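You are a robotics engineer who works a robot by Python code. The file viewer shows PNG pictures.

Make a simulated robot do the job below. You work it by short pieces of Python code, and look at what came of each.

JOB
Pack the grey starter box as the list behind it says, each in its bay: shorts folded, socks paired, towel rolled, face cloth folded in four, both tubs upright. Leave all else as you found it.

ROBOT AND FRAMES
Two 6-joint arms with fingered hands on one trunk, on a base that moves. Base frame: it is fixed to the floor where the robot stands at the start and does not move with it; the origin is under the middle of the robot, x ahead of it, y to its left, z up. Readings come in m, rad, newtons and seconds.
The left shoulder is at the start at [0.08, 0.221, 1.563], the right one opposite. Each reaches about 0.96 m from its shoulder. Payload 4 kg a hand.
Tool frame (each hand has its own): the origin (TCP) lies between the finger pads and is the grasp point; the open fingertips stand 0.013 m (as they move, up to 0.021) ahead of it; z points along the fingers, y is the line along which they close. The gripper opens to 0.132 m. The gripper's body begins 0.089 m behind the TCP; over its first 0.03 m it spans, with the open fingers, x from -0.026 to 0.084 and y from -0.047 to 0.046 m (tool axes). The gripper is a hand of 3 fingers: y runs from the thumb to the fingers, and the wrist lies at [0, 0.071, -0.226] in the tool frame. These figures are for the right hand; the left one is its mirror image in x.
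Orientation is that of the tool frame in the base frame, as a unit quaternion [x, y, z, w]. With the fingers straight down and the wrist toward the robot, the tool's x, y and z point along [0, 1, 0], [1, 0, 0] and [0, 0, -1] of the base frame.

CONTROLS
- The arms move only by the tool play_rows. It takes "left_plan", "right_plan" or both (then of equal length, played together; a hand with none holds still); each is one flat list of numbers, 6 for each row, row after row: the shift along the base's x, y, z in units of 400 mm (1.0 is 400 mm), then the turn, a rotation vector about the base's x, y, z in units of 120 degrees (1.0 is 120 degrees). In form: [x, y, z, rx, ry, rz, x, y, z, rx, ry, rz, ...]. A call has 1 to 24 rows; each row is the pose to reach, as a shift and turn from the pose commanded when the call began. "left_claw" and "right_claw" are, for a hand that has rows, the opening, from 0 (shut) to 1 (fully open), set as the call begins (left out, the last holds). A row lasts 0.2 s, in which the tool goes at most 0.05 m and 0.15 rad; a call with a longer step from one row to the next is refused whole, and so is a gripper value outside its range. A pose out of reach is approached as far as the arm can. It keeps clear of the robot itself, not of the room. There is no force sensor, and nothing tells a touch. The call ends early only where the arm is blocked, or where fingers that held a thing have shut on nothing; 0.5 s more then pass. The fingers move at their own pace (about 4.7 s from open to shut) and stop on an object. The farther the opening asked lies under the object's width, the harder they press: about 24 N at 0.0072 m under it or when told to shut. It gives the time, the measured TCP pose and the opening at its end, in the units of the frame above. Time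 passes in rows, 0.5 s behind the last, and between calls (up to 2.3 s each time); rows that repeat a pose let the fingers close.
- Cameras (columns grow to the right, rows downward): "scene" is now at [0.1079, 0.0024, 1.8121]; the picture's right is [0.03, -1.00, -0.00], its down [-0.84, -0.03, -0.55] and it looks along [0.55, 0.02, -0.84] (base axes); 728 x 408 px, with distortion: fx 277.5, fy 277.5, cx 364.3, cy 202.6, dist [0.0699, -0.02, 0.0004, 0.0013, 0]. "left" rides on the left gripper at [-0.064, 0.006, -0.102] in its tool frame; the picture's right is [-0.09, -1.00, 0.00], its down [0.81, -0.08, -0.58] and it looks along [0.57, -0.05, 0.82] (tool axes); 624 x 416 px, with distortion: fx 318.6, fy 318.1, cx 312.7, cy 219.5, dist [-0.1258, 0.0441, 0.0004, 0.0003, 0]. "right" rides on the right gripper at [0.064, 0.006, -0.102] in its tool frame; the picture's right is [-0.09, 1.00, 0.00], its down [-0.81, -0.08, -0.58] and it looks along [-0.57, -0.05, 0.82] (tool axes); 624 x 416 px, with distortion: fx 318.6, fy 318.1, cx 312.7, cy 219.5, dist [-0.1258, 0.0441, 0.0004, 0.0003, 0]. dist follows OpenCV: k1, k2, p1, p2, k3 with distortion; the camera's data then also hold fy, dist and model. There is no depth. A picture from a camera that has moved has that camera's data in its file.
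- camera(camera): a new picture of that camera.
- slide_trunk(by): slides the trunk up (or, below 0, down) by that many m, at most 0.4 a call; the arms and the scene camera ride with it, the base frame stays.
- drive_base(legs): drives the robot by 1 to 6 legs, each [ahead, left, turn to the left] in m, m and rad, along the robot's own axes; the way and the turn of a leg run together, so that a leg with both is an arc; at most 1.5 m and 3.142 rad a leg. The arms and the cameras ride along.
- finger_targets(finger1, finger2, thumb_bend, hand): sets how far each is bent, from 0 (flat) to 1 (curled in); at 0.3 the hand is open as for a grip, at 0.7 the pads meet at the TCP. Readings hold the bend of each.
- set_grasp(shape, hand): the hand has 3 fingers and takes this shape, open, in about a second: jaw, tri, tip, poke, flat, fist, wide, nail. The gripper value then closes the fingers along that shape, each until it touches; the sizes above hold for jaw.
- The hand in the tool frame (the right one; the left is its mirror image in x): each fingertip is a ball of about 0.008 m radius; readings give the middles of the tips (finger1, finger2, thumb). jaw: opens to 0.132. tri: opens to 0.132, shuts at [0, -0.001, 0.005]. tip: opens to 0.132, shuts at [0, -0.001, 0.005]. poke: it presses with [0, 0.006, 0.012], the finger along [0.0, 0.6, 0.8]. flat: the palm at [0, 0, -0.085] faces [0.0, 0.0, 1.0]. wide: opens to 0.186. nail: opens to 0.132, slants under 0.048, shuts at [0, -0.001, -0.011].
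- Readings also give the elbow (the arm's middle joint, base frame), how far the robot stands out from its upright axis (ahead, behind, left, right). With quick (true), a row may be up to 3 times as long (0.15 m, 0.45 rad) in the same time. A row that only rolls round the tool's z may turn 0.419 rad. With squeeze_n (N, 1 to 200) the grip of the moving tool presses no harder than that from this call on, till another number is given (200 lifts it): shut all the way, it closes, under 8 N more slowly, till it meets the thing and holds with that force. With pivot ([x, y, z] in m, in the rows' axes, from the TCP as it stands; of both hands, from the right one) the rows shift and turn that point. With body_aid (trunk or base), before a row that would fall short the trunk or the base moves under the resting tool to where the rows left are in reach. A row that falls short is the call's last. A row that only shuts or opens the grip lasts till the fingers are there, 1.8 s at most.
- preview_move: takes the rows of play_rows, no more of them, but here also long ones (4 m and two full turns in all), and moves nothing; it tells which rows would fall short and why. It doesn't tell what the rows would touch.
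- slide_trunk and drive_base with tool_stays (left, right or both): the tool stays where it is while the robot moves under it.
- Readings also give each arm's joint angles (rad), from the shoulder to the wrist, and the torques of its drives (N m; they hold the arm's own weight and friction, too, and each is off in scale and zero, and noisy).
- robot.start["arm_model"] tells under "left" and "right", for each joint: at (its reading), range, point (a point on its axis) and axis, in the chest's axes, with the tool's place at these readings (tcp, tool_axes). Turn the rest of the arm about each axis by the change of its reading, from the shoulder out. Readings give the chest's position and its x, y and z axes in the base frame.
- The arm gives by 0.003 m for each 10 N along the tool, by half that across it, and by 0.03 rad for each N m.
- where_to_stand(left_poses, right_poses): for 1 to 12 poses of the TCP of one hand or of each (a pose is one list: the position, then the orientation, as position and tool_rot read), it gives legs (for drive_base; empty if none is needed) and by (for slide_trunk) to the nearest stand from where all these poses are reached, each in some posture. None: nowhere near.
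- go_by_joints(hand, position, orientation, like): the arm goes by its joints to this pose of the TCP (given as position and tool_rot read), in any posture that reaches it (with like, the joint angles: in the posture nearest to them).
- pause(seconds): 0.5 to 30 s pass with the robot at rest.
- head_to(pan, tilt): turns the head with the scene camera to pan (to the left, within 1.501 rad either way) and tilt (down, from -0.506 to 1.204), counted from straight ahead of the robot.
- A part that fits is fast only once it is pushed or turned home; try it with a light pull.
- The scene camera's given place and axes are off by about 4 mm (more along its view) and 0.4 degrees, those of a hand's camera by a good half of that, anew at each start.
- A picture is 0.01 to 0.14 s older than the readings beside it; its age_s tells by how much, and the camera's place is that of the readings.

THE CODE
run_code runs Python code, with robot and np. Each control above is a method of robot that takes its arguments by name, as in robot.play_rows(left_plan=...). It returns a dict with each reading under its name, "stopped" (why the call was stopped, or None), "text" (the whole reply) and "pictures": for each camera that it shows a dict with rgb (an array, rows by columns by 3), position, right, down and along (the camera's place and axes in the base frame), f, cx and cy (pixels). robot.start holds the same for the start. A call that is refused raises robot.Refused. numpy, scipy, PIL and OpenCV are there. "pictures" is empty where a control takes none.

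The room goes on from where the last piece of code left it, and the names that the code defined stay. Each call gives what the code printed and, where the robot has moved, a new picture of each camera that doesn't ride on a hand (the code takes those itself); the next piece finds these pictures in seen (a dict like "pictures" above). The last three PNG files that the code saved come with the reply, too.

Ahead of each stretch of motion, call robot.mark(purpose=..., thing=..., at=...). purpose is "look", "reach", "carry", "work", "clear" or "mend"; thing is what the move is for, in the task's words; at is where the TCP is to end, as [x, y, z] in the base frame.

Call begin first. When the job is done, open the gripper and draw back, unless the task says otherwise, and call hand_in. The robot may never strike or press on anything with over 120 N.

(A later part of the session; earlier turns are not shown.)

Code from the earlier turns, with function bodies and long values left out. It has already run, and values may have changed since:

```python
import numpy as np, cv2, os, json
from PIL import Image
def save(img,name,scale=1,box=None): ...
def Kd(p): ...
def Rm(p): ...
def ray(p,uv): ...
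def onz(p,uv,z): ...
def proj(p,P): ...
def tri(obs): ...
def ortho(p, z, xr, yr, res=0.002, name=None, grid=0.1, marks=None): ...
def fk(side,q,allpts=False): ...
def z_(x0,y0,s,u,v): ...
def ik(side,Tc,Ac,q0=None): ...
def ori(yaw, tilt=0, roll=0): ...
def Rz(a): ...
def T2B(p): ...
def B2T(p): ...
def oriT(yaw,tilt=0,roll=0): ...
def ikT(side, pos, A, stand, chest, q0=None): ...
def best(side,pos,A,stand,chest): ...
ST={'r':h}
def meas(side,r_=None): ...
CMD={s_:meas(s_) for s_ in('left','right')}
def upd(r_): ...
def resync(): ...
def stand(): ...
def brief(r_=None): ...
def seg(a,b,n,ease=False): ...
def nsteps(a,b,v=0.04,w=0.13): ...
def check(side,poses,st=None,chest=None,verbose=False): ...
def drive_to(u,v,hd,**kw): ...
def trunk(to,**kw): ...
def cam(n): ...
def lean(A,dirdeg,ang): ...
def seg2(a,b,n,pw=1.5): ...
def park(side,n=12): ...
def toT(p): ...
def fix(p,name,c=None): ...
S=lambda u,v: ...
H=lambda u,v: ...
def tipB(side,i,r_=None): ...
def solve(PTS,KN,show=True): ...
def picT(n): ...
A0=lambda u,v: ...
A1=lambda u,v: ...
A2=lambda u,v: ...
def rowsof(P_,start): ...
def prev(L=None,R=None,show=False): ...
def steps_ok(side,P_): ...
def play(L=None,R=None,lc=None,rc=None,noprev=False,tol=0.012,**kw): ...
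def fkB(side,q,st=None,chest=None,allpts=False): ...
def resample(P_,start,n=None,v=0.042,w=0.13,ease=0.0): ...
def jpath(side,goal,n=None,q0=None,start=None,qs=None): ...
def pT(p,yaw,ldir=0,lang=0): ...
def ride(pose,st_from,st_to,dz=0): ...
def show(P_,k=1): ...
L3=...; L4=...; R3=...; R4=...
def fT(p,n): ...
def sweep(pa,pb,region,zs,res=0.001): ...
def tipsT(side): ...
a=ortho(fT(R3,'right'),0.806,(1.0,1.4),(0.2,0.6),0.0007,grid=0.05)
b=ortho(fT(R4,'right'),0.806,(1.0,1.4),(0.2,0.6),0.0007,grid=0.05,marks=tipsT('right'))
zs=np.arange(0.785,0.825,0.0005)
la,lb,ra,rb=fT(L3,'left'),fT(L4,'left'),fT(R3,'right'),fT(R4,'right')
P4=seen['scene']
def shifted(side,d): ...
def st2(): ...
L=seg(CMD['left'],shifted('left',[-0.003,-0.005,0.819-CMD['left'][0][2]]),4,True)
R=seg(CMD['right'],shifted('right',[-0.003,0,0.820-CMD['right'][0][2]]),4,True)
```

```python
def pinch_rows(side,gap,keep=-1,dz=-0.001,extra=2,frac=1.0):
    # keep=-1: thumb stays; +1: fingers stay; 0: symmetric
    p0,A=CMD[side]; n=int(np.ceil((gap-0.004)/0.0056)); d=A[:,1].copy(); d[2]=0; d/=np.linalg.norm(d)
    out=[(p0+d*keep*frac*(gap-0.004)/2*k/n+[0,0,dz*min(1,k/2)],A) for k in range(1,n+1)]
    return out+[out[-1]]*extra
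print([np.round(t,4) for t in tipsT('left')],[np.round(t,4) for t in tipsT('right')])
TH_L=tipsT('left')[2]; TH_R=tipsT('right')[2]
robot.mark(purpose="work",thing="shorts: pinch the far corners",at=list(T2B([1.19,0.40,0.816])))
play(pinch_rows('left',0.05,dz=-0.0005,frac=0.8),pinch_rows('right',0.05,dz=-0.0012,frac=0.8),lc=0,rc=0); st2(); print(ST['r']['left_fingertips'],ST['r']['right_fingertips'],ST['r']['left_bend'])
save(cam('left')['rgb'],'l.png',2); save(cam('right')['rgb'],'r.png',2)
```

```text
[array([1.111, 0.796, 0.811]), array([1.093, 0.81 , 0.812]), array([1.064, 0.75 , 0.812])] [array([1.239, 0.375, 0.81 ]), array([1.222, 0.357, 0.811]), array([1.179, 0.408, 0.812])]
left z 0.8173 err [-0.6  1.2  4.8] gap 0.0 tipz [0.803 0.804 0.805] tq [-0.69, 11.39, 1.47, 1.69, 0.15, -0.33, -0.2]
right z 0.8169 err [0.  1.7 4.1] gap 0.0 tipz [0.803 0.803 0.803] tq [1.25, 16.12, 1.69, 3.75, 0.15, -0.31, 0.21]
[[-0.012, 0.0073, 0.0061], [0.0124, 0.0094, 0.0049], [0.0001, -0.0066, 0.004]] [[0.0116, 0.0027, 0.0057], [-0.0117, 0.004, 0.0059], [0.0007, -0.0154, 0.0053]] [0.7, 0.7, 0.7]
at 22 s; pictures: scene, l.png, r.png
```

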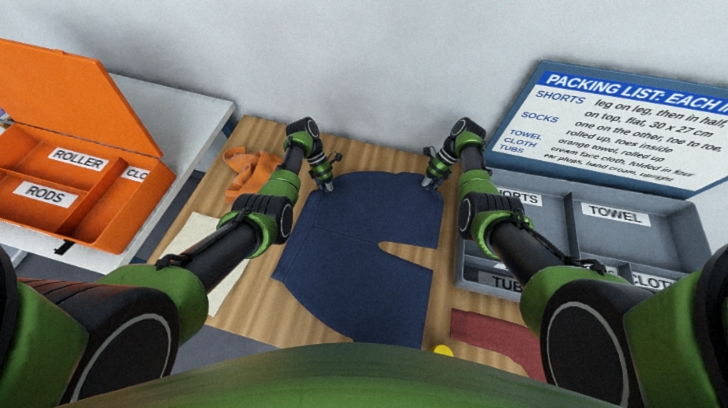

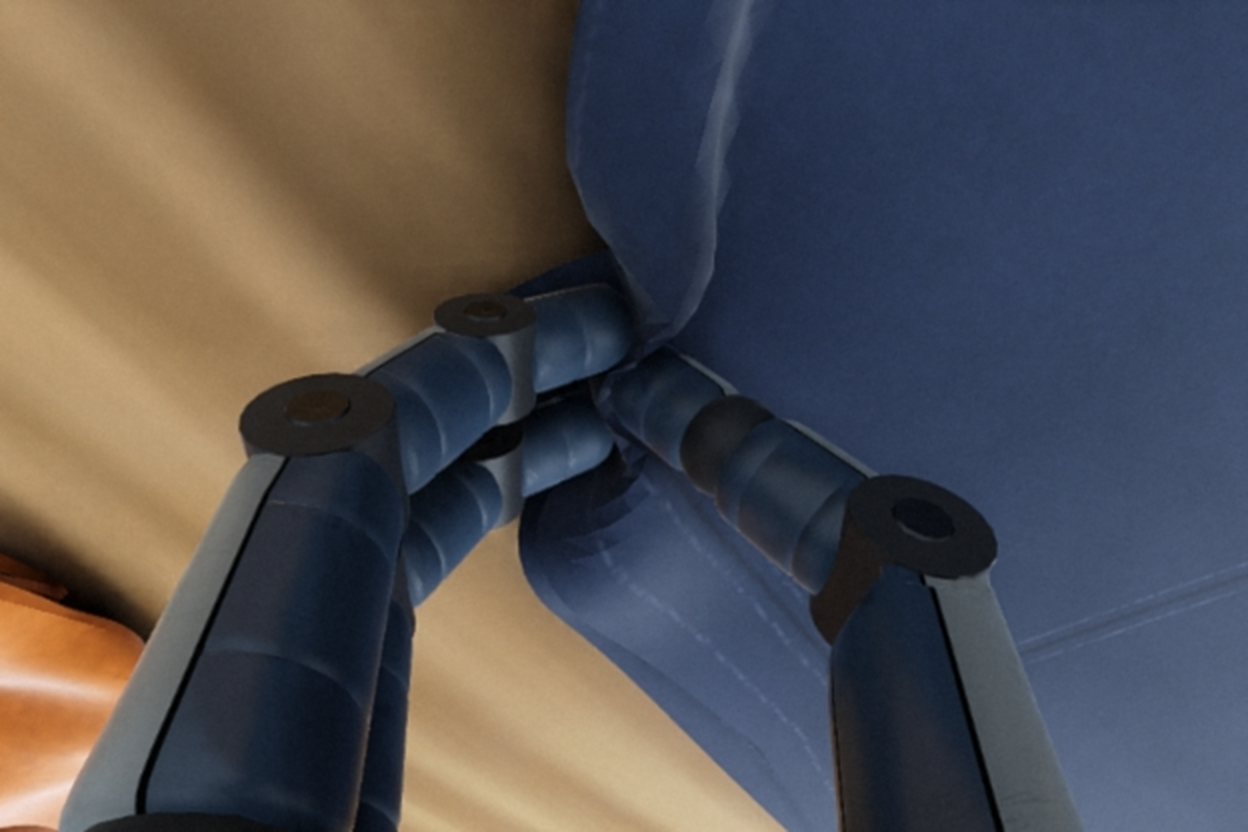

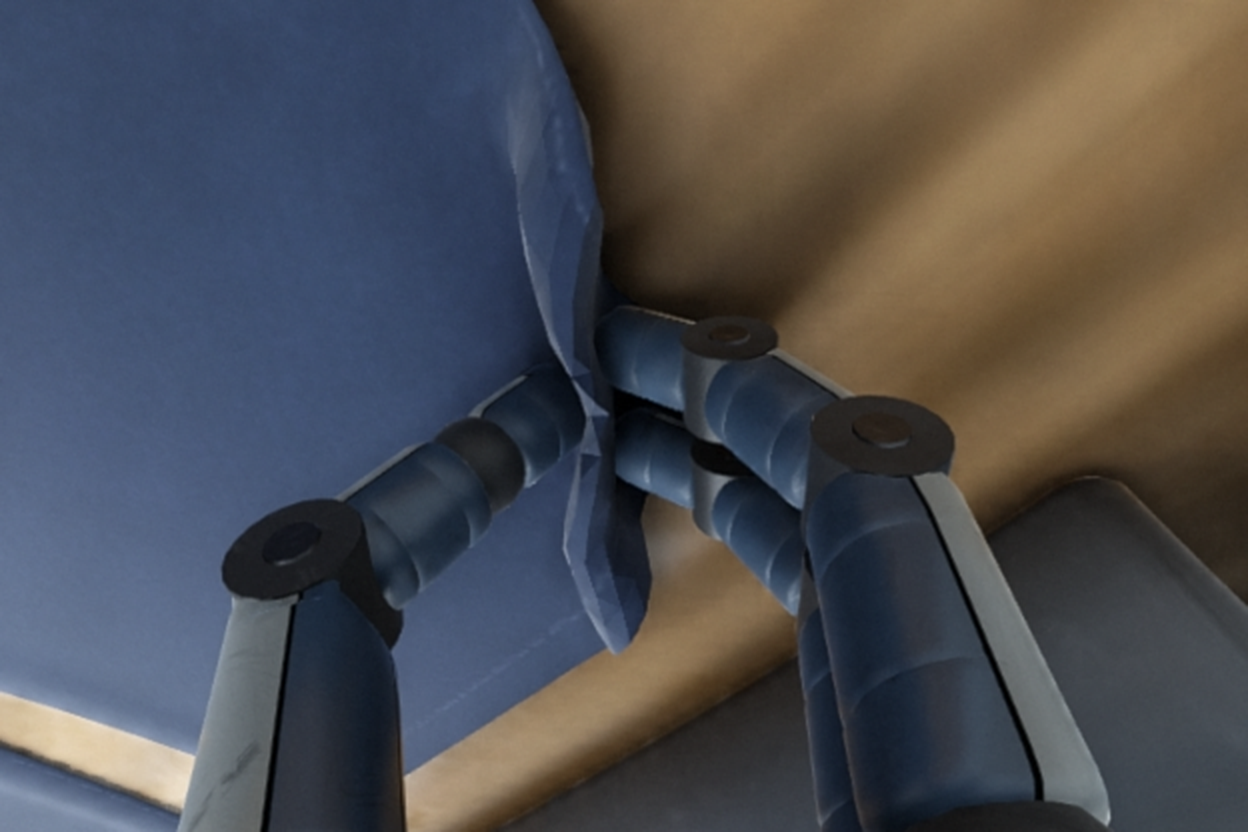

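```python
pl=B2T(meas('left')[0]); pr=B2T(meas('right')[0]); print(pl,pr)
def foldpose(side,s):
    if side=='right': a=np.array([1.195,0.398,0.8135]); b=np.array([0.676,0.408,0.835]); hh=0.15; yaw=-40
    else: a=np.array([1.075,0.763,0.813]); b=np.array([0.786,0.750,0.835]); hh=0.10; yaw=54
    k=0.5-0.5*np.cos(np.pi*s); k=0.65*k+0.35*s
    p_=a+(b-a)*k; p_[2]+=hh*np.sin(np.pi*s)
    return pT(p_,yaw,0,65*min(1,s*1.25)**0.9)
ss=np.linspace(0,1,27)[1:]
L1=[foldpose('left',s) for s in ss[:12]]; R1=[foldpose('right',s) for s in ss[:12]]
L2_=[foldpose('left',s) for s in ss[11:]]; R2_=[foldpose('right',s) for s in ss[11:]]
check('left',L1,verbose=True); check('right',R1,verbose=True)
SB=(0.22,0.55,0)
check('left',L2_,st=SB,verbose=True); check('right',R2_,st=SB,verbose=True);
```

```text
[1.073 0.762 0.817] [1.192 0.399 0.817]
   left 0 [1.07  0.763 0.825] [-0.06  0.5   0.    0.95  0.49 -1.91  0.77] 0.0
   left 1 [1.064 0.763 0.838] [-0.06  0.42  0.    1.12  0.5  -1.94  0.77] 0.0
   left 2 [1.057 0.762 0.85 ] [-0.05  0.35  0.    1.26  0.51 -1.95  0.77] 0.0
   left 3 [1.049 0.762 0.861] [-0.04  0.29  0.    1.39  0.53 -1.96  0.76] 0.0
   left 4 [1.039 0.761 0.873] [-0.03  0.23  0.    1.5   0.54 -1.96  0.75] 0.0
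   left 5 [1.028 0.761 0.883] [-0.02  0.17  0.    1.61  0.55 -1.96  0.74] 0.0
   left 6 [1.016 0.76  0.892] [-0.    0.11  0.    1.7   0.56 -1.95  0.72] 0.0
   left 7 [1.003 0.76  0.901] [ 0.01  0.04  0.    1.79  0.57 -1.93  0.69] 0.0
   left 8 [0.99  0.759 0.908] [ 0.03 -0.02  0.    1.87  0.58 -1.91  0.66] 0.0
   left 9 [0.975 0.759 0.914] [ 0.05 -0.08  0.    1.94  0.59 -1.89  0.63] 0.0
   left 10 [0.961 0.758 0.919] [ 0.08 -0.15  0.    2.01  0.6  -1.85  0.58] 0.0
   left 11 [0.946 0.757 0.922] [ 0.1  -0.21  0.    2.06  0.61 -1.82  0.53] 0.0
left worst 0.0 jump 0.17 min [-0.06 -0.21  0.    0.95  0.49 -1.96  0.53] max [ 0.1   0.5   0.    2.06  0.61 -1.82  0.77]
   right 0 [1.187 0.398 0.832] [ 0.14  0.5   0.    0.98  0.51 -1.88  0.88] 0.0
   right 1 [1.176 0.398 0.85 ] [ 0.14  0.4   0.    1.19  0.52 -1.92  0.91] 0.0
   right 2 [1.163 0.399 0.868] [ 0.13  0.32  0.    1.37  0.52 -1.95  0.94] 0.0
   right 3 [1.148 0.399 0.885] [ 0.12  0.24  0.    1.53  0.51 -1.97  0.96] 0.0
   right 4 [1.13  0.399 0.901] [ 0.11  0.17  0.    1.68  0.51 -1.98  0.97] 0.0
   right 5 [1.111 0.4   0.916] [ 0.09  0.09  0.    1.81  0.5  -1.97  0.99] 0.0
   right 6 [1.089 0.4   0.93 ] [ 0.07  0.01  0.    1.94  0.49 -1.96  0.99] 0.0
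   right 7 [1.066 0.4   0.942] [ 0.05 -0.07  0.    2.06  0.47 -1.94  1.  ] 0.0
   right 8 [1.042 0.401 0.953] [ 0.02 -0.16  0.    2.17  0.45 -1.9   1.01] 0.0
   right 9 [1.016 0.401 0.961] [-0.01 -0.25  0.    2.27  0.42 -1.85  1.01] 0.0
   right 10 [0.99  0.402 0.968] [-0.06 -0.35  0.    2.35  0.39 -1.77  1.02] 0.0
   right 11 [0.963 0.402 0.972] [-0.13 -0.46  0.    2.42  0.35 -1.67  1.04] 0.0
right worst 0.0 jump 0.21 min [-0.13 -0.46  0.    0.98  0.35 -1.98  0.88] max [ 0.14  0.5   0.    2.42  0.52 -1.67  1.04]
   left 0 [0.946 0.757 0.922] [ 0.08  0.42  0.    1.29  0.56 -1.54  0.7 ] 0.0
   left 1 [0.93  0.756 0.924] [ 0.08  0.34  0.    1.39  0.57 -1.52  0.68] 0.0
   left 2 [0.915 0.756 0.924] [ 0.09  0.27  0.    1.48  0.58 -1.49  0.66] 0.0
   left 3 [0.9   0.755 0.923] [ 0.09  0.2   0.    1.55  0.58 -1.45  0.63] 0.0
   left 4 [0.886 0.754 0.921] [ 0.09  0.14  0.    1.6   0.59 -1.4   0.59] 0.0
   left 5 [0.871 0.754 0.917] [ 0.1   0.07  0.    1.65  0.61 -1.34  0.55] 0.0
   left 6 [0.858 0.753 0.912] [ 0.1   0.02  0.    1.68  0.63 -1.28  0.5 ] 0.0
   left 7 [0.845 0.753 0.905] [ 0.11 -0.04  0.    1.69  0.65 -1.21  0.44] 0.0
   left 8 [0.833 0.752 0.898] [ 0.11 -0.09  0.    1.7   0.68 -1.14  0.38] 0.0
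   left 9 [0.822 0.752 0.889] [ 0.11 -0.13  0.    1.69  0.72 -1.08  0.31] 0.0
   left 10 [0.812 0.751 0.879] [ 0.12 -0.15  0.    1.68  0.73 -1.06  0.29] 0.0
   left 11 [0.804 0.751 0.869] [ 0.12 -0.17  0.    1.67  0.74 -1.03  0.26] 0.0
   left 12 [0.797 0.75  0.858] [ 0.12 -0.18  0.    1.65  0.75 -1.01  0.23] 0.0
   left 13 [0.791 0.75  0.847] [ 0.12 -0.19  0.    1.62  0.77 -0.99  0.2 ] 0.0
   left 14 [0.786 0.75  0.835] [ 0.12 -0.19  0.    1.59  0.79 -0.96  0.17] 0.0
left worst 0.0 jump 0.1 min [ 0.08 -0.19  0.    1.29  0.56 -1.54  0.17] max [ 0.12  0.42  0.    1.7   0.79 -0.96  0.7 ]
   right 0 [0.963 0.402 0.972] [-0.05  0.51  0.    1.31  0.42 -1.68  0.67] 0.0
   right 1 [0.936 0.403 0.974] [-0.05  0.4   0.    1.48  0.42 -1.68  0.68] 0.0
   right 2 [0.908 0.404 0.974] [-0.06  0.3   0.    1.61  0.41 -1.66  0.67] 0.0
   right 3 [0.881 0.404 0.972] [-0.07  0.2   0.    1.73  0.41 -1.62  0.66] 0.0
   right 4 [0.855 0.405 0.968] [-0.07  0.1   0.    1.82  0.4  -1.57  0.65] 0.0
   right 5 [0.829 0.405 0.961] [-0.08  0.    0.    1.89  0.4  -1.5   0.62] 0.0
   right 6 [0.805 0.406 0.953] [-0.09 -0.09  0.    1.95  0.39 -1.41  0.59] 0.0
   right 7 [0.782 0.406 0.943] [-0.1  -0.18  0.    1.98  0.39 -1.31  0.56] 0.0
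   right 8 [0.76  0.406 0.931] [-0.11 -0.27  0.    1.99  0.4  -1.19  0.52] 0.0
   right 9 [0.741 0.407 0.918] [-0.13 -0.34  0.    1.99  0.41 -1.08  0.49] 0.0
   right 10 [0.723 0.407 0.903] [-0.14 -0.38  0.    1.98  0.41 -1.03  0.47] 0.0
   right 11 [0.708 0.407 0.887] [-0.15 -0.42  0.    1.95  0.42 -0.97  0.46] 0.0
   right 12 [0.695 0.408 0.87 ] [-0.16 -0.44  0.    1.92  0.43 -0.91  0.44] 0.0
   right 13 [0.684 0.408 0.853] [-0.17 -0.46  0.    1.88  0.45 -0.86  0.42] 0.0
   right 14 [0.676 0.408 0.835] [-0.17 -0.47  0.    1.83  0.47 -0.8   0.39] 0.0
right worst 0.0 jump 0.16 min [-0.17 -0.47  0.    1.31  0.39 -1.68  0.39] max [-0.05  0.51  0.    1.99  0.47 -0.8   0.68]
at 22 s; pictures: none, as the robot has not moved
```

```python
robot.mark(purpose="work",thing="shorts: fold leg on leg",at=list(T2B([0.676,0.408,0.835])))
play(L1[:10],R1[:10]); brief()
save(cam('left')['rgb'],'l.png',1.5); save(cam('right')['rgb'],'r.png',1.5)
save(cam('scene')['rgb'],'a.png',4,(220,130,500,360))
```

```text
t 25.0 stopped None stand [ 0.537  0.468 15.986] chest 1.4397
  left T [0.974 0.76  0.916] err [-1.3  1.9  2.2] rot 0.3 gap 0.0 q [ 0.06 -0.07  0.    1.94  0.58 -1.89  0.63]
  right T [1.016 0.403 0.963] err [-0.6  1.9  2.1] rot 0.3 gap 0.0006 q [-0.02 -0.24  0.    2.26  0.42 -1.85  1.02]
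at 26 s; pictures: scene, l.png, r.png, a.png
```

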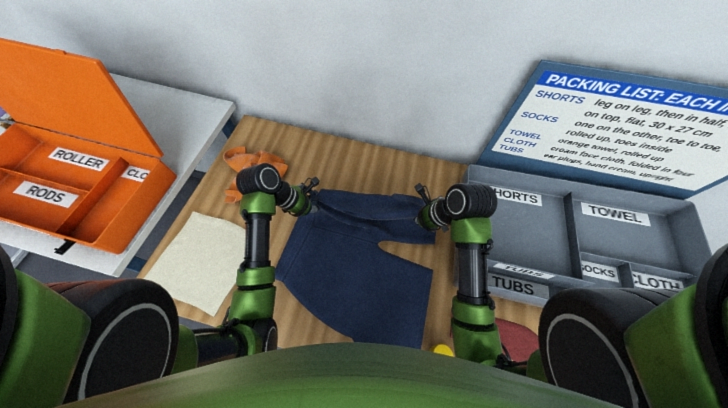

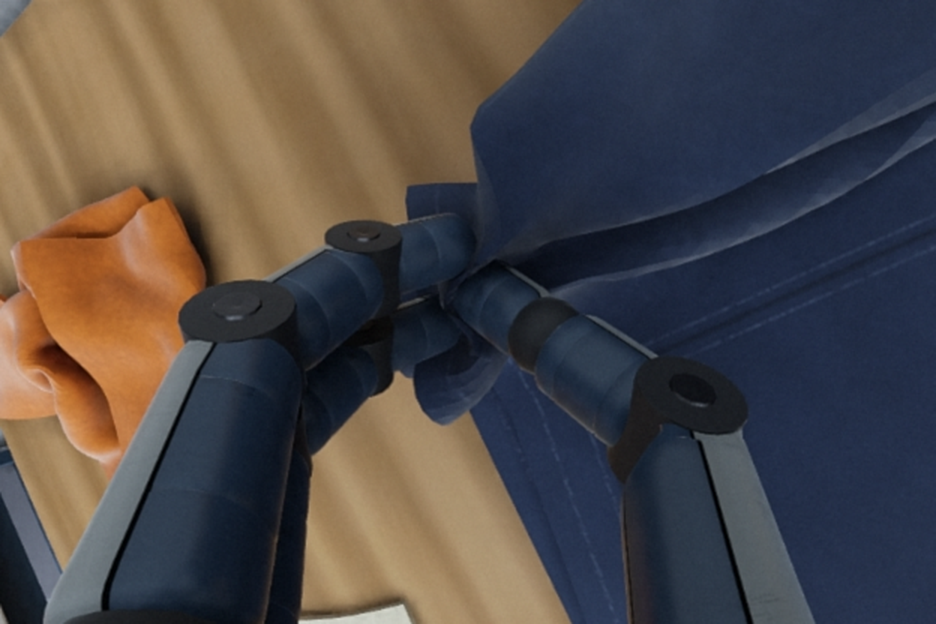

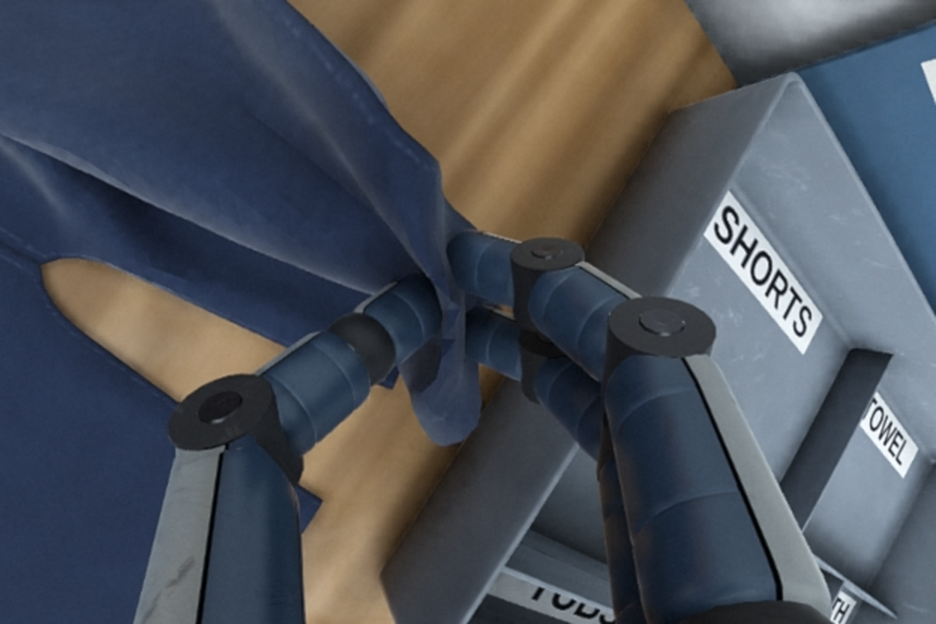

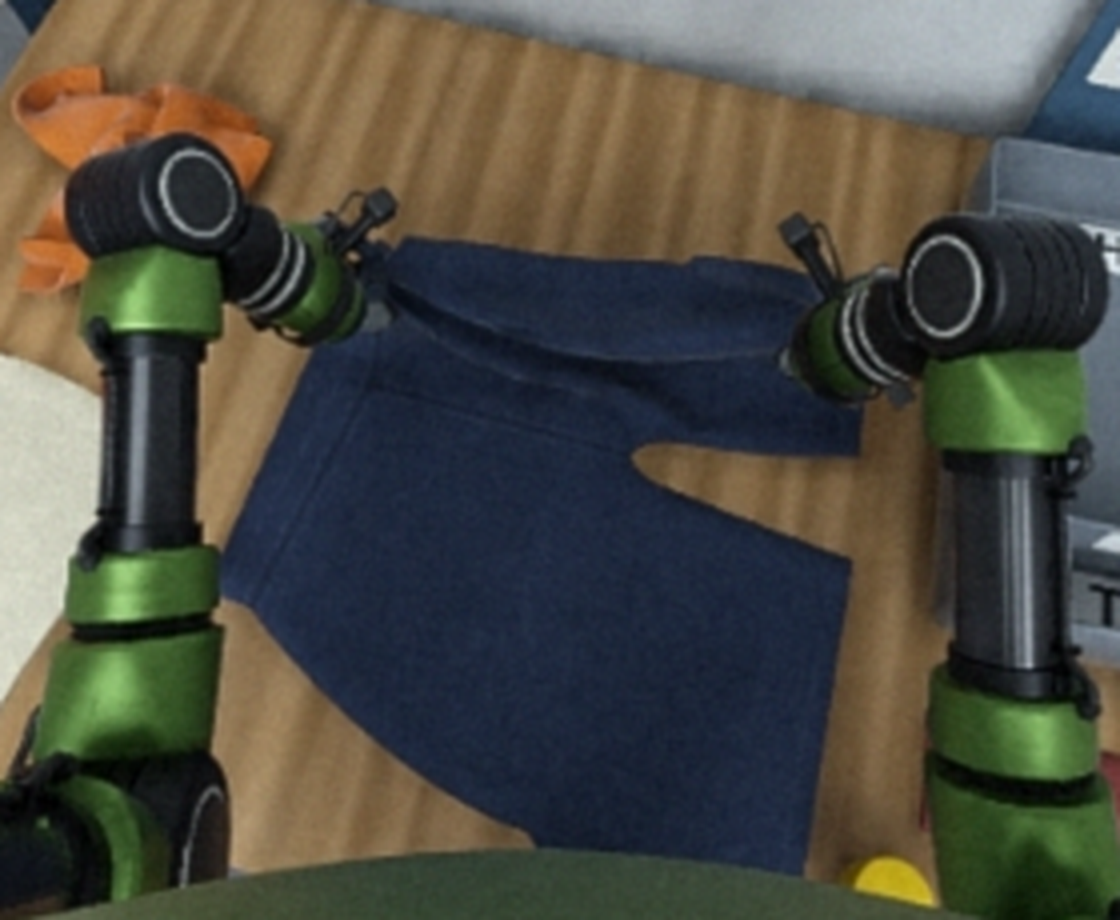

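```python
drive_to(*SB,tool_stays='both'); brief()
L=[foldpose('left',s) for s in ss[10:23]]; R=[foldpose('right',s) for s in ss[10:23]]
play(L,R); brief()
save(cam('left')['rgb'],'l.png',1.5); save(cam('right')['rgb'],'r.png',1.5)
P5=cam('scene'); save(P5['rgb'],'a.png',5,(230,80,500,290))
```

```text
t 33.2 stopped None stand [0.217 0.551 0.286] chest 1.4397
  left T [0.973 0.765 0.916] err [-2.1  6.1  1.7] rot 0.3 gap 0.0 q [ 0.08  0.58  0.    1.04  0.56 -1.55  0.7 ]
  right T [1.017 0.408 0.963] err [1.  7.  1.5] rot 0.1 gap 0.0006 q [-0.05  0.78  0.    0.86  0.42 -1.59  0.63]
t 36.7 stopped None stand [0.217 0.551 0.286] chest 1.4397
  left T [0.801 0.757 0.871] err [-2.7  6.2  1.7] rot 0.2 gap 0.0 q [ 0.13 -0.16  0.    1.67  0.75 -1.04  0.25]
  right T [0.708 0.414 0.889] err [0.4 6.9 2. ] rot 0.2 gap 0.0006 q [-0.16 -0.4   0.    1.95  0.41 -0.97  0.47]
at 37 s; pictures: scene, l.png, r.png, a.png
```

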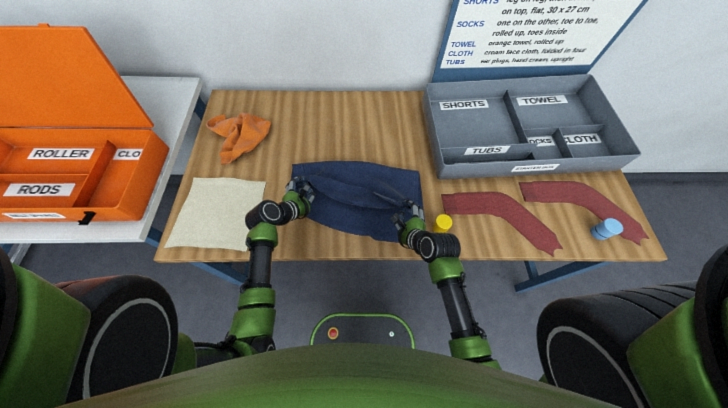

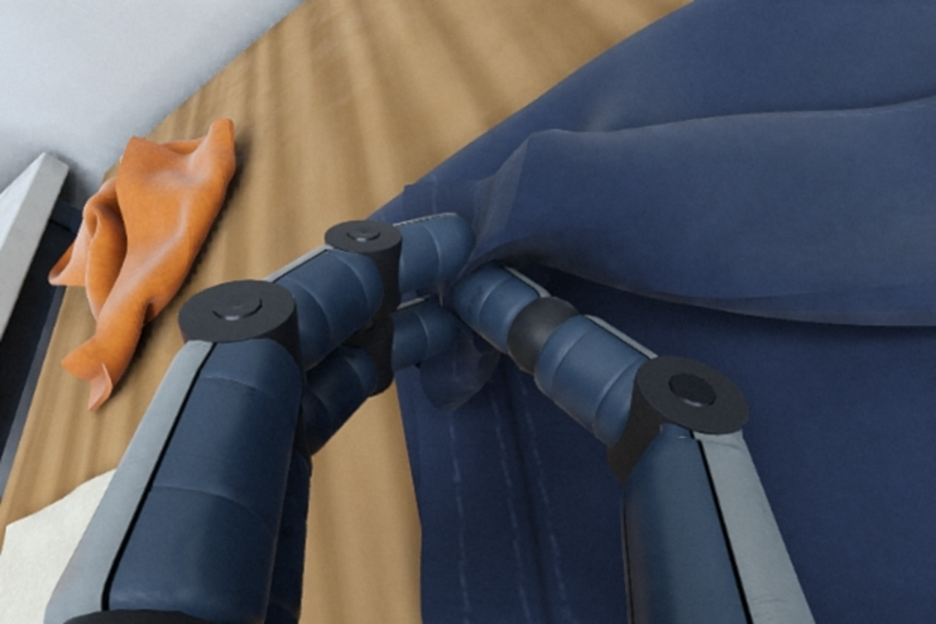

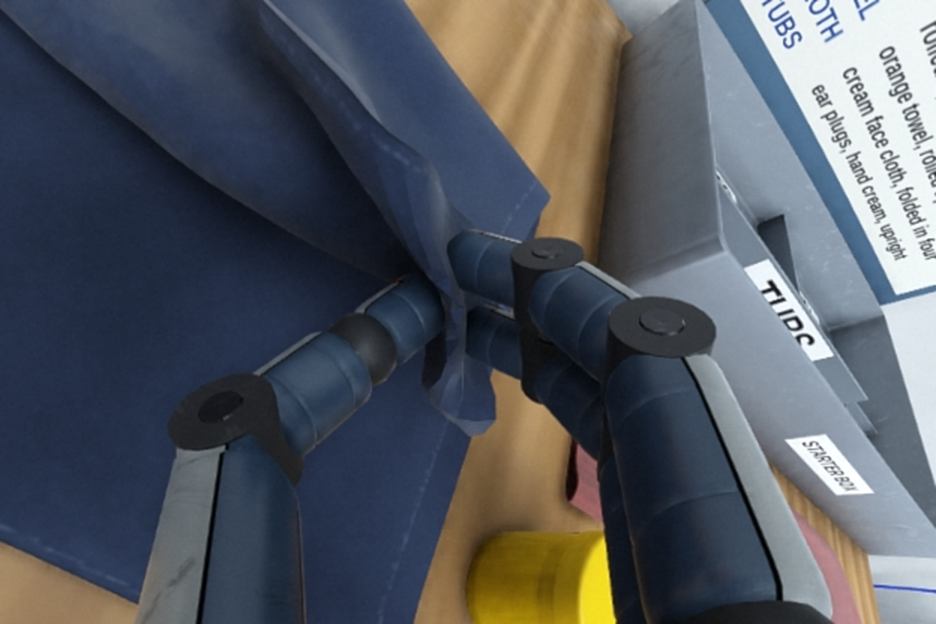

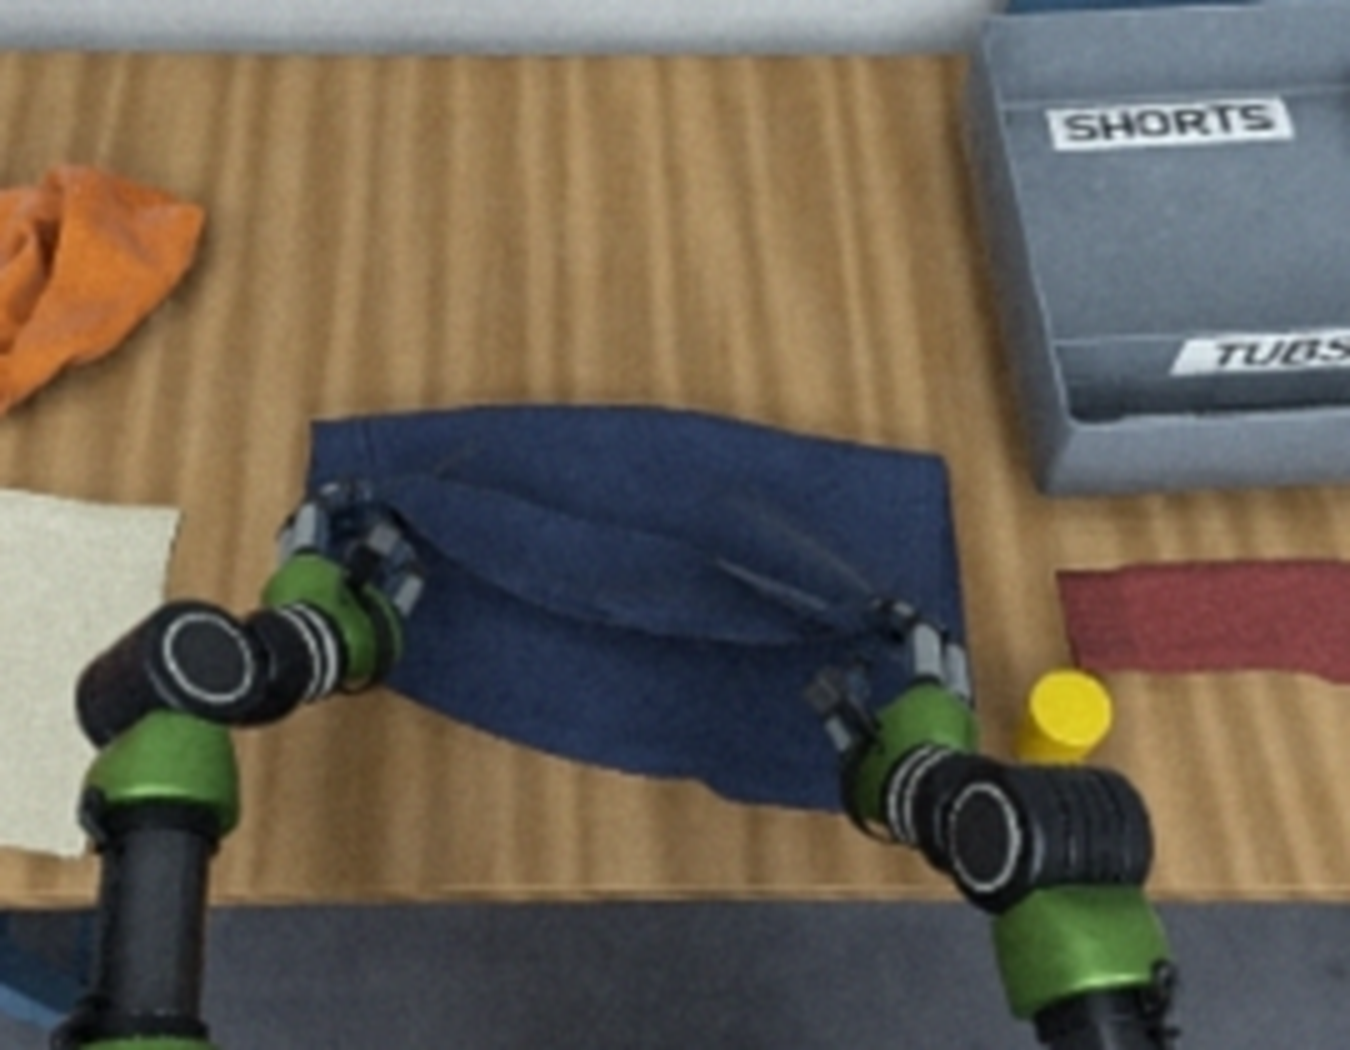

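```python
resync()
T5=fT(P5,'scene')
ortho(T5,0.805,(0.5,1.40),(-0.45,1.3),0.0013,'a.png',marks=[B2T(CMD['left'][0]),B2T(CMD['right'][0])])
a=ortho(picT('left'),0.805,(0.65,1.05),(0.55,0.95),0.0007,grid=0.05,marks=tipsT('left'))
b=ortho(picT('right'),0.805,(0.55,0.95),(0.2,0.6),0.0007,grid=0.05,marks=tipsT('right'))
Image.fromarray(np.hstack([a,b])).save('b.png')
```

```text
at 37 s; pictures: a.png, b.png
```

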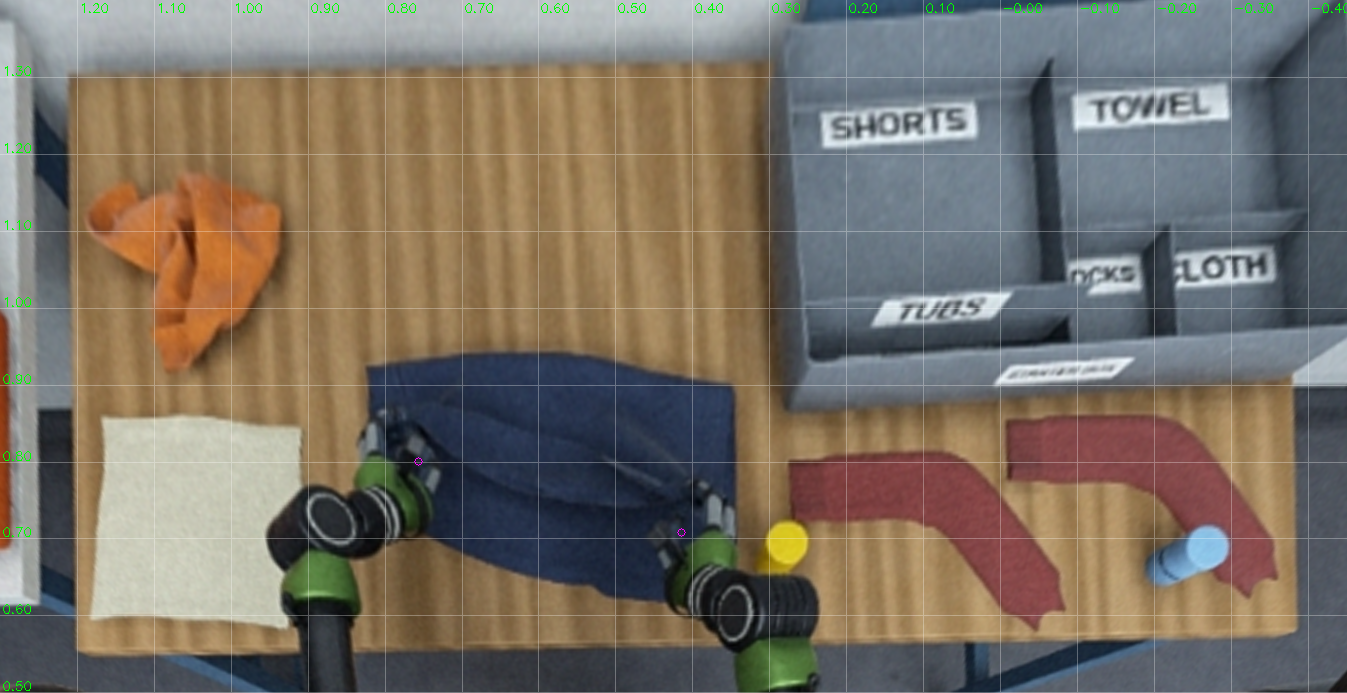

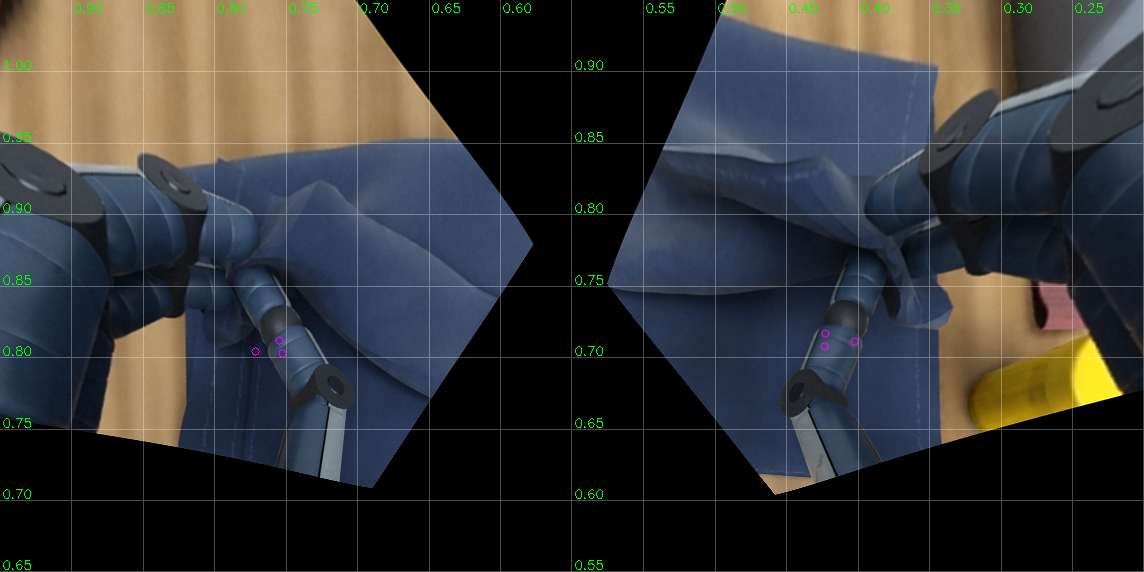

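```python
L=resample([pT([0.789,0.757,0.856],54,0,72),pT([0.781,0.758,0.843],54,0,78)],CMD['left'],5)
R=resample([pT([0.686,0.412,0.866],-40,0,72),pT([0.670,0.410,0.843],-40,0,78)],CMD['right'],5)
check('left',L);check('right',R)
play(L,R); brief()
save(cam('left')['rgb'],'l.png',1.5); save(cam('right')['rgb'],'r.png',1.5)
P5=cam('scene'); save(P5['rgb'],'a.png',5,(230,120,500,290))
```

```text
left worst 0.0 jump 0.11 min [ 0.13 -0.22  0.    1.5   0.79 -0.99 -0.22] max [ 0.15 -0.18  0.    1.65  1.06 -0.79  0.18]
right worst 0.0 jump 0.1 min [-0.21 -0.51  0.    1.74  0.43 -0.87  0.15] max [-0.17 -0.44  0.    1.93  0.63 -0.47  0.44]
t 39.0 stopped None stand [0.217 0.551 0.286] chest 1.4397
  left T [0.781 0.757 0.843] err [ 0.5 -0.9  0.2] rot 0.3 gap 0.0 q [ 0.15 -0.22  0.    1.5   1.06 -0.78 -0.21]
  right T [0.67  0.41  0.843] err [ 0.3  0.2 -0.4] rot 0.2 gap 0.0006 q [-0.21 -0.5   0.    1.73  0.63 -0.47  0.14]
at 39 s; pictures: scene, l.png, r.png, a.png
```

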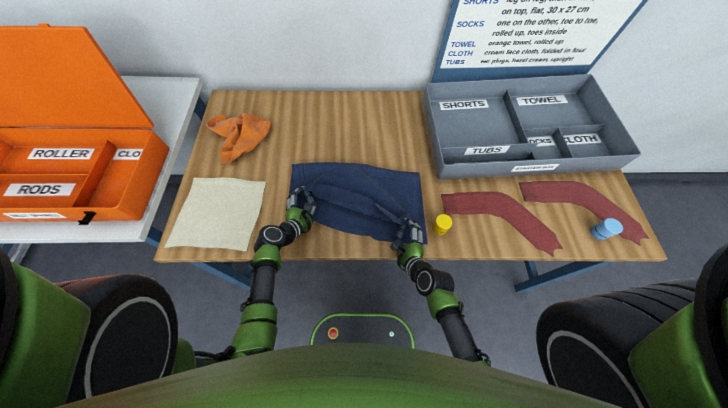

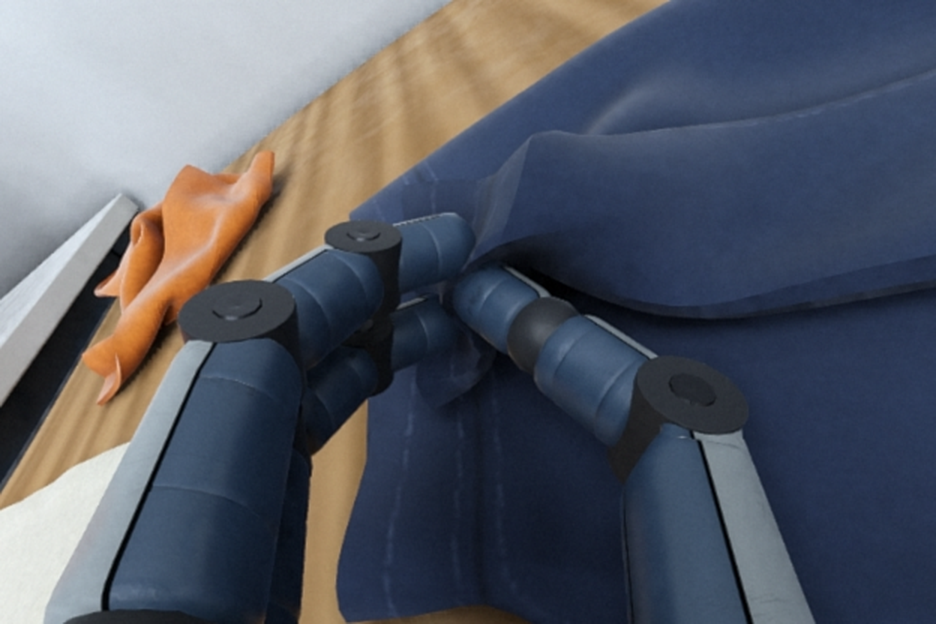

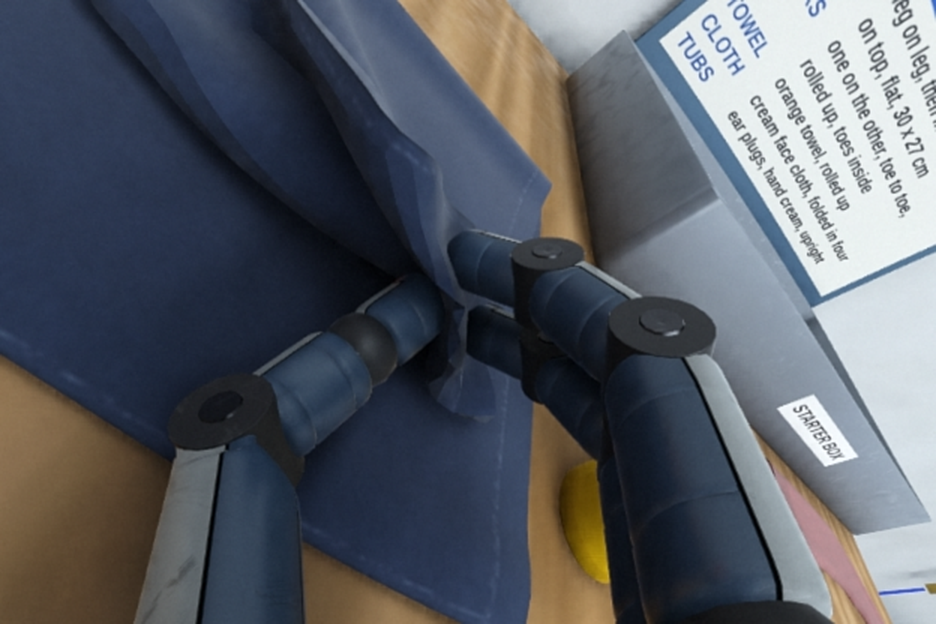

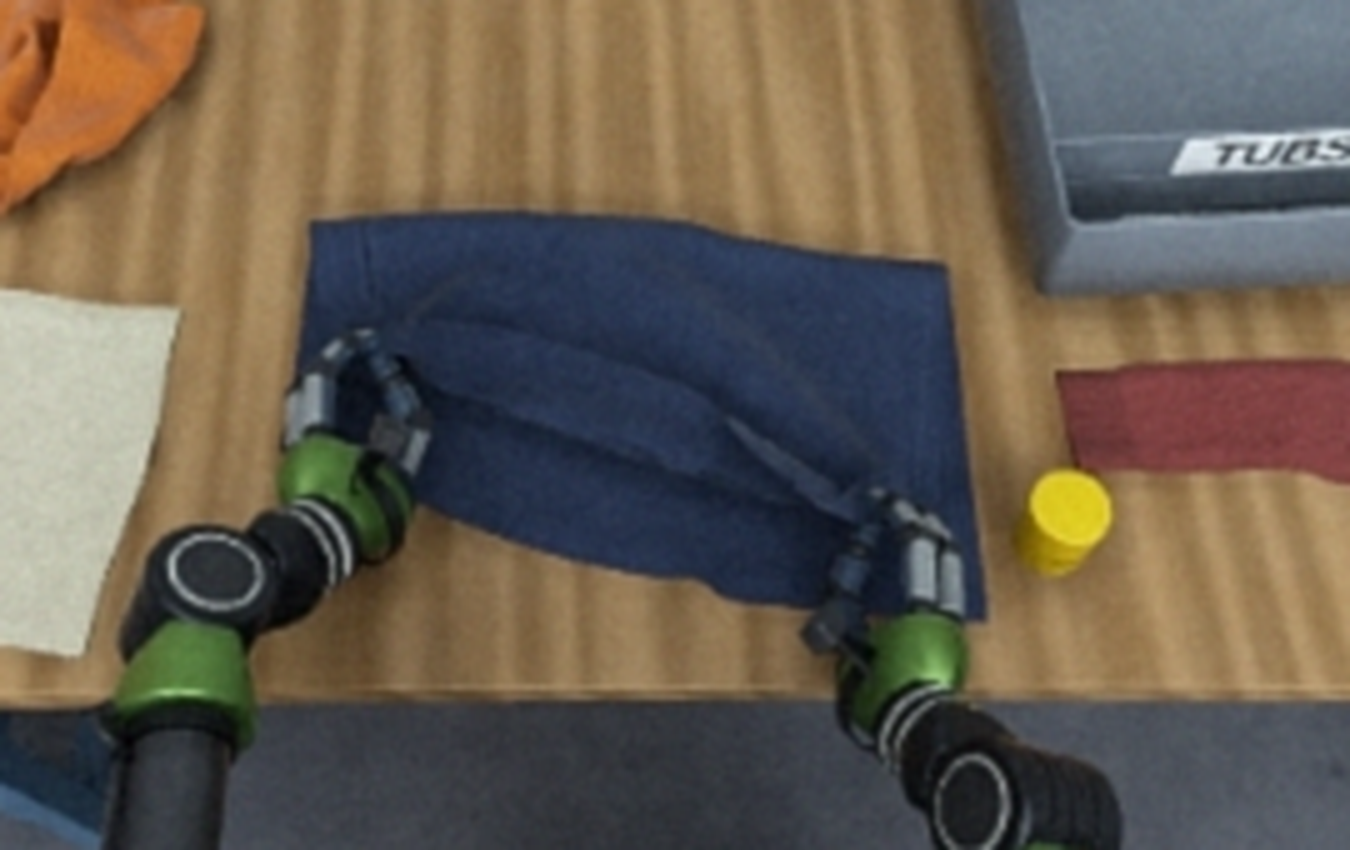

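```python
robot.mark(purpose="clear",thing="shorts",at=list(T2B([0.60,0.41,0.89])))
def relpath(side,ds):
    return [(CMD[side][0]+T2B(d),CMD[side][1]) for d in ds]
ds=[[0,0,0.002],[0,0,0.004],[0,0,0.006],[-0.002,0,0.008],[-0.008,0,0.011],[-0.02,0,0.015],[-0.04,0,0.022],[-0.06,0,0.032],[-0.075,0,0.045]]
L=relpath('left',ds); R=relpath('right',ds)
check('left',L);check('right',R)
play(L,R,lc=0.05/0.132,rc=0.05/0.132); brief()
save(cam('left')['rgb'],'l.png',1.5); save(cam('right')['rgb'],'r.png',1.5)
P5=cam('scene'); save(P5['rgb'],'a.png',5,(230,120,500,290))
```

```text
left worst 0.0 jump 0.07 min [ 0.15 -0.45  0.    1.51  1.02 -0.88 -0.21] max [ 0.22 -0.23  0.    1.81  1.06 -0.79 -0.17]
right worst 0.0 jump 0.13 min [-0.39 -0.73  0.    1.75  0.35 -0.49  0.16] max [-0.21 -0.51  0.    1.97  0.62 -0.4   0.52]
t 42.1 stopped None stand [0.217 0.551 0.286] chest 1.4397
  left T [0.707 0.757 0.888] err [ 0.5 -1.1  0.1] rot 0.2 gap 0.0506 q [ 0.2  -0.44  0.    1.8   1.01 -0.86 -0.16]
  right T [0.595 0.41  0.887] err [ 0.3  0.1 -0.5] rot 0.3 gap 0.0504 q [-0.38 -0.72  0.    1.96  0.37 -0.4   0.49]
at 42 s; pictures: scene, l.png, r.png, a.png
```

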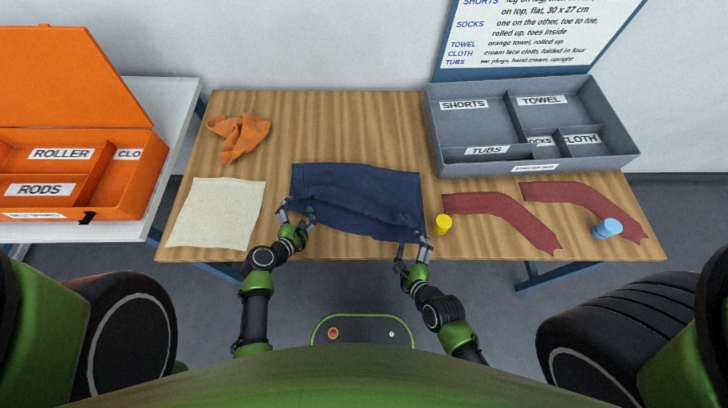

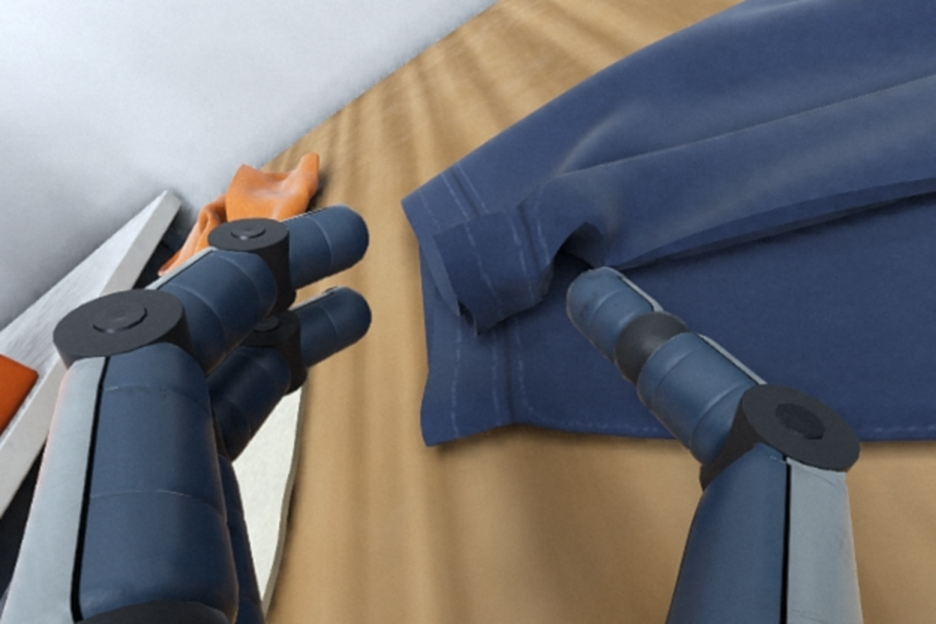

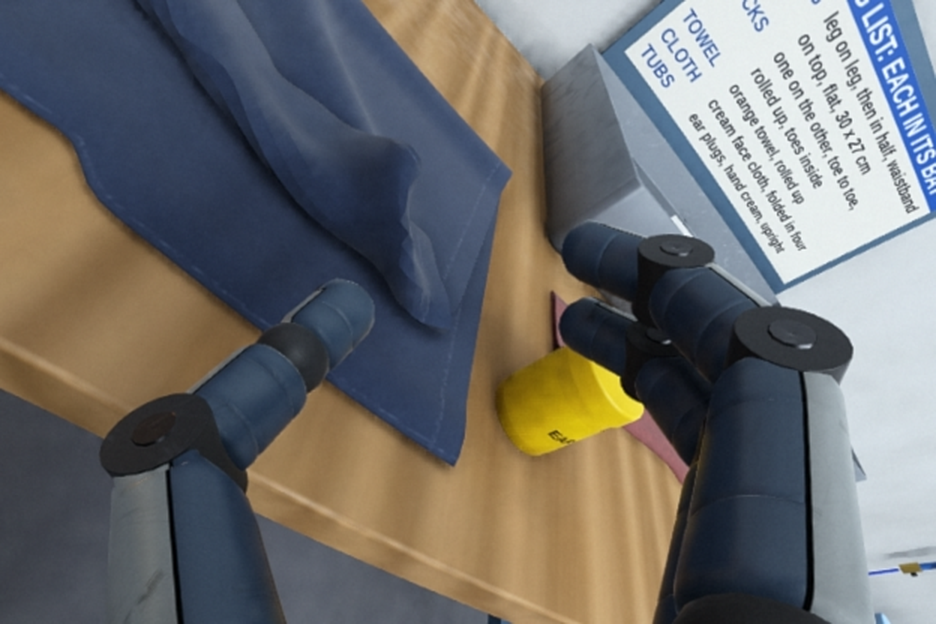

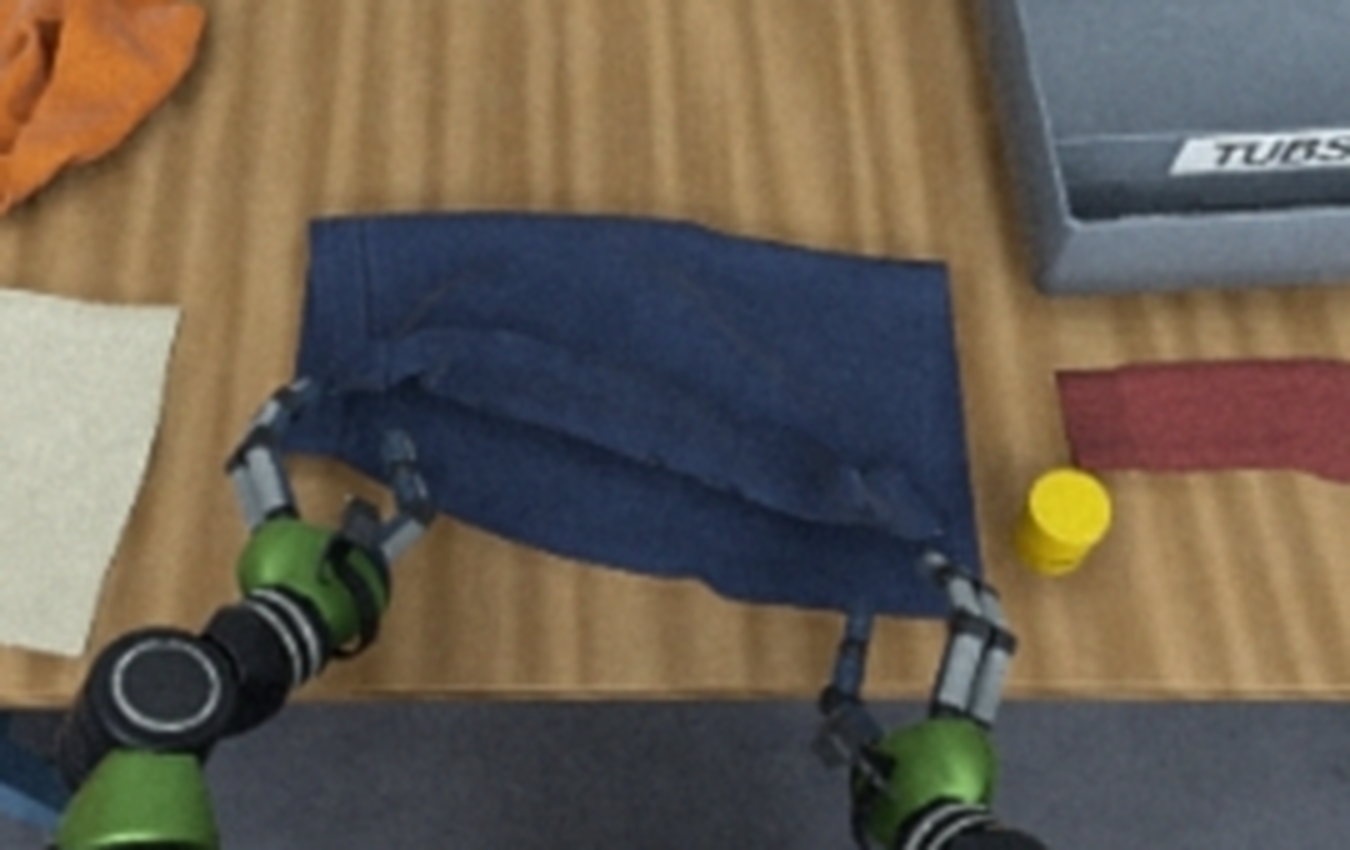

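```python
def enh(im,g=2.2): return np.clip(im.astype(np.float32)*g-25,0,255).astype(np.uint8)
def avgpic(n,k=4):
    ps=[cam(n) for _ in range(k)]; p=dict(ps[0]); p['rgb']=np.round(np.mean([q['rgb'] for q in ps],0)).astype(np.uint8); return p
def oview(p,z,ur,vr,res,g=1,marks=None,grid=0.05):
    q=dict(p); q['rgb']=enh(p['rgb'],g) if g!=1 else p['rgb']; return ortho(q,z,ur,vr,res,grid=grid,marks=marks)
S6=fT(avgpic('scene'),'scene'); L6=picT('left'); R6=picT('right')
Image.fromarray(oview(S6,0.815,(0.58,1.0),(0.28,0.9),0.0005,2.2)).save('a.png')
Image.fromarray(oview(L6,0.815,(0.58,1.0),(0.28,0.9),0.0005,1.6)).save('b.png')
Image.fromarray(oview(R6,0.815,(0.58,1.0),(0.28,0.9),0.0005,1.6)).save('c.png')
```

```text
at 42 s; pictures: a.png, b.png, c.png
```

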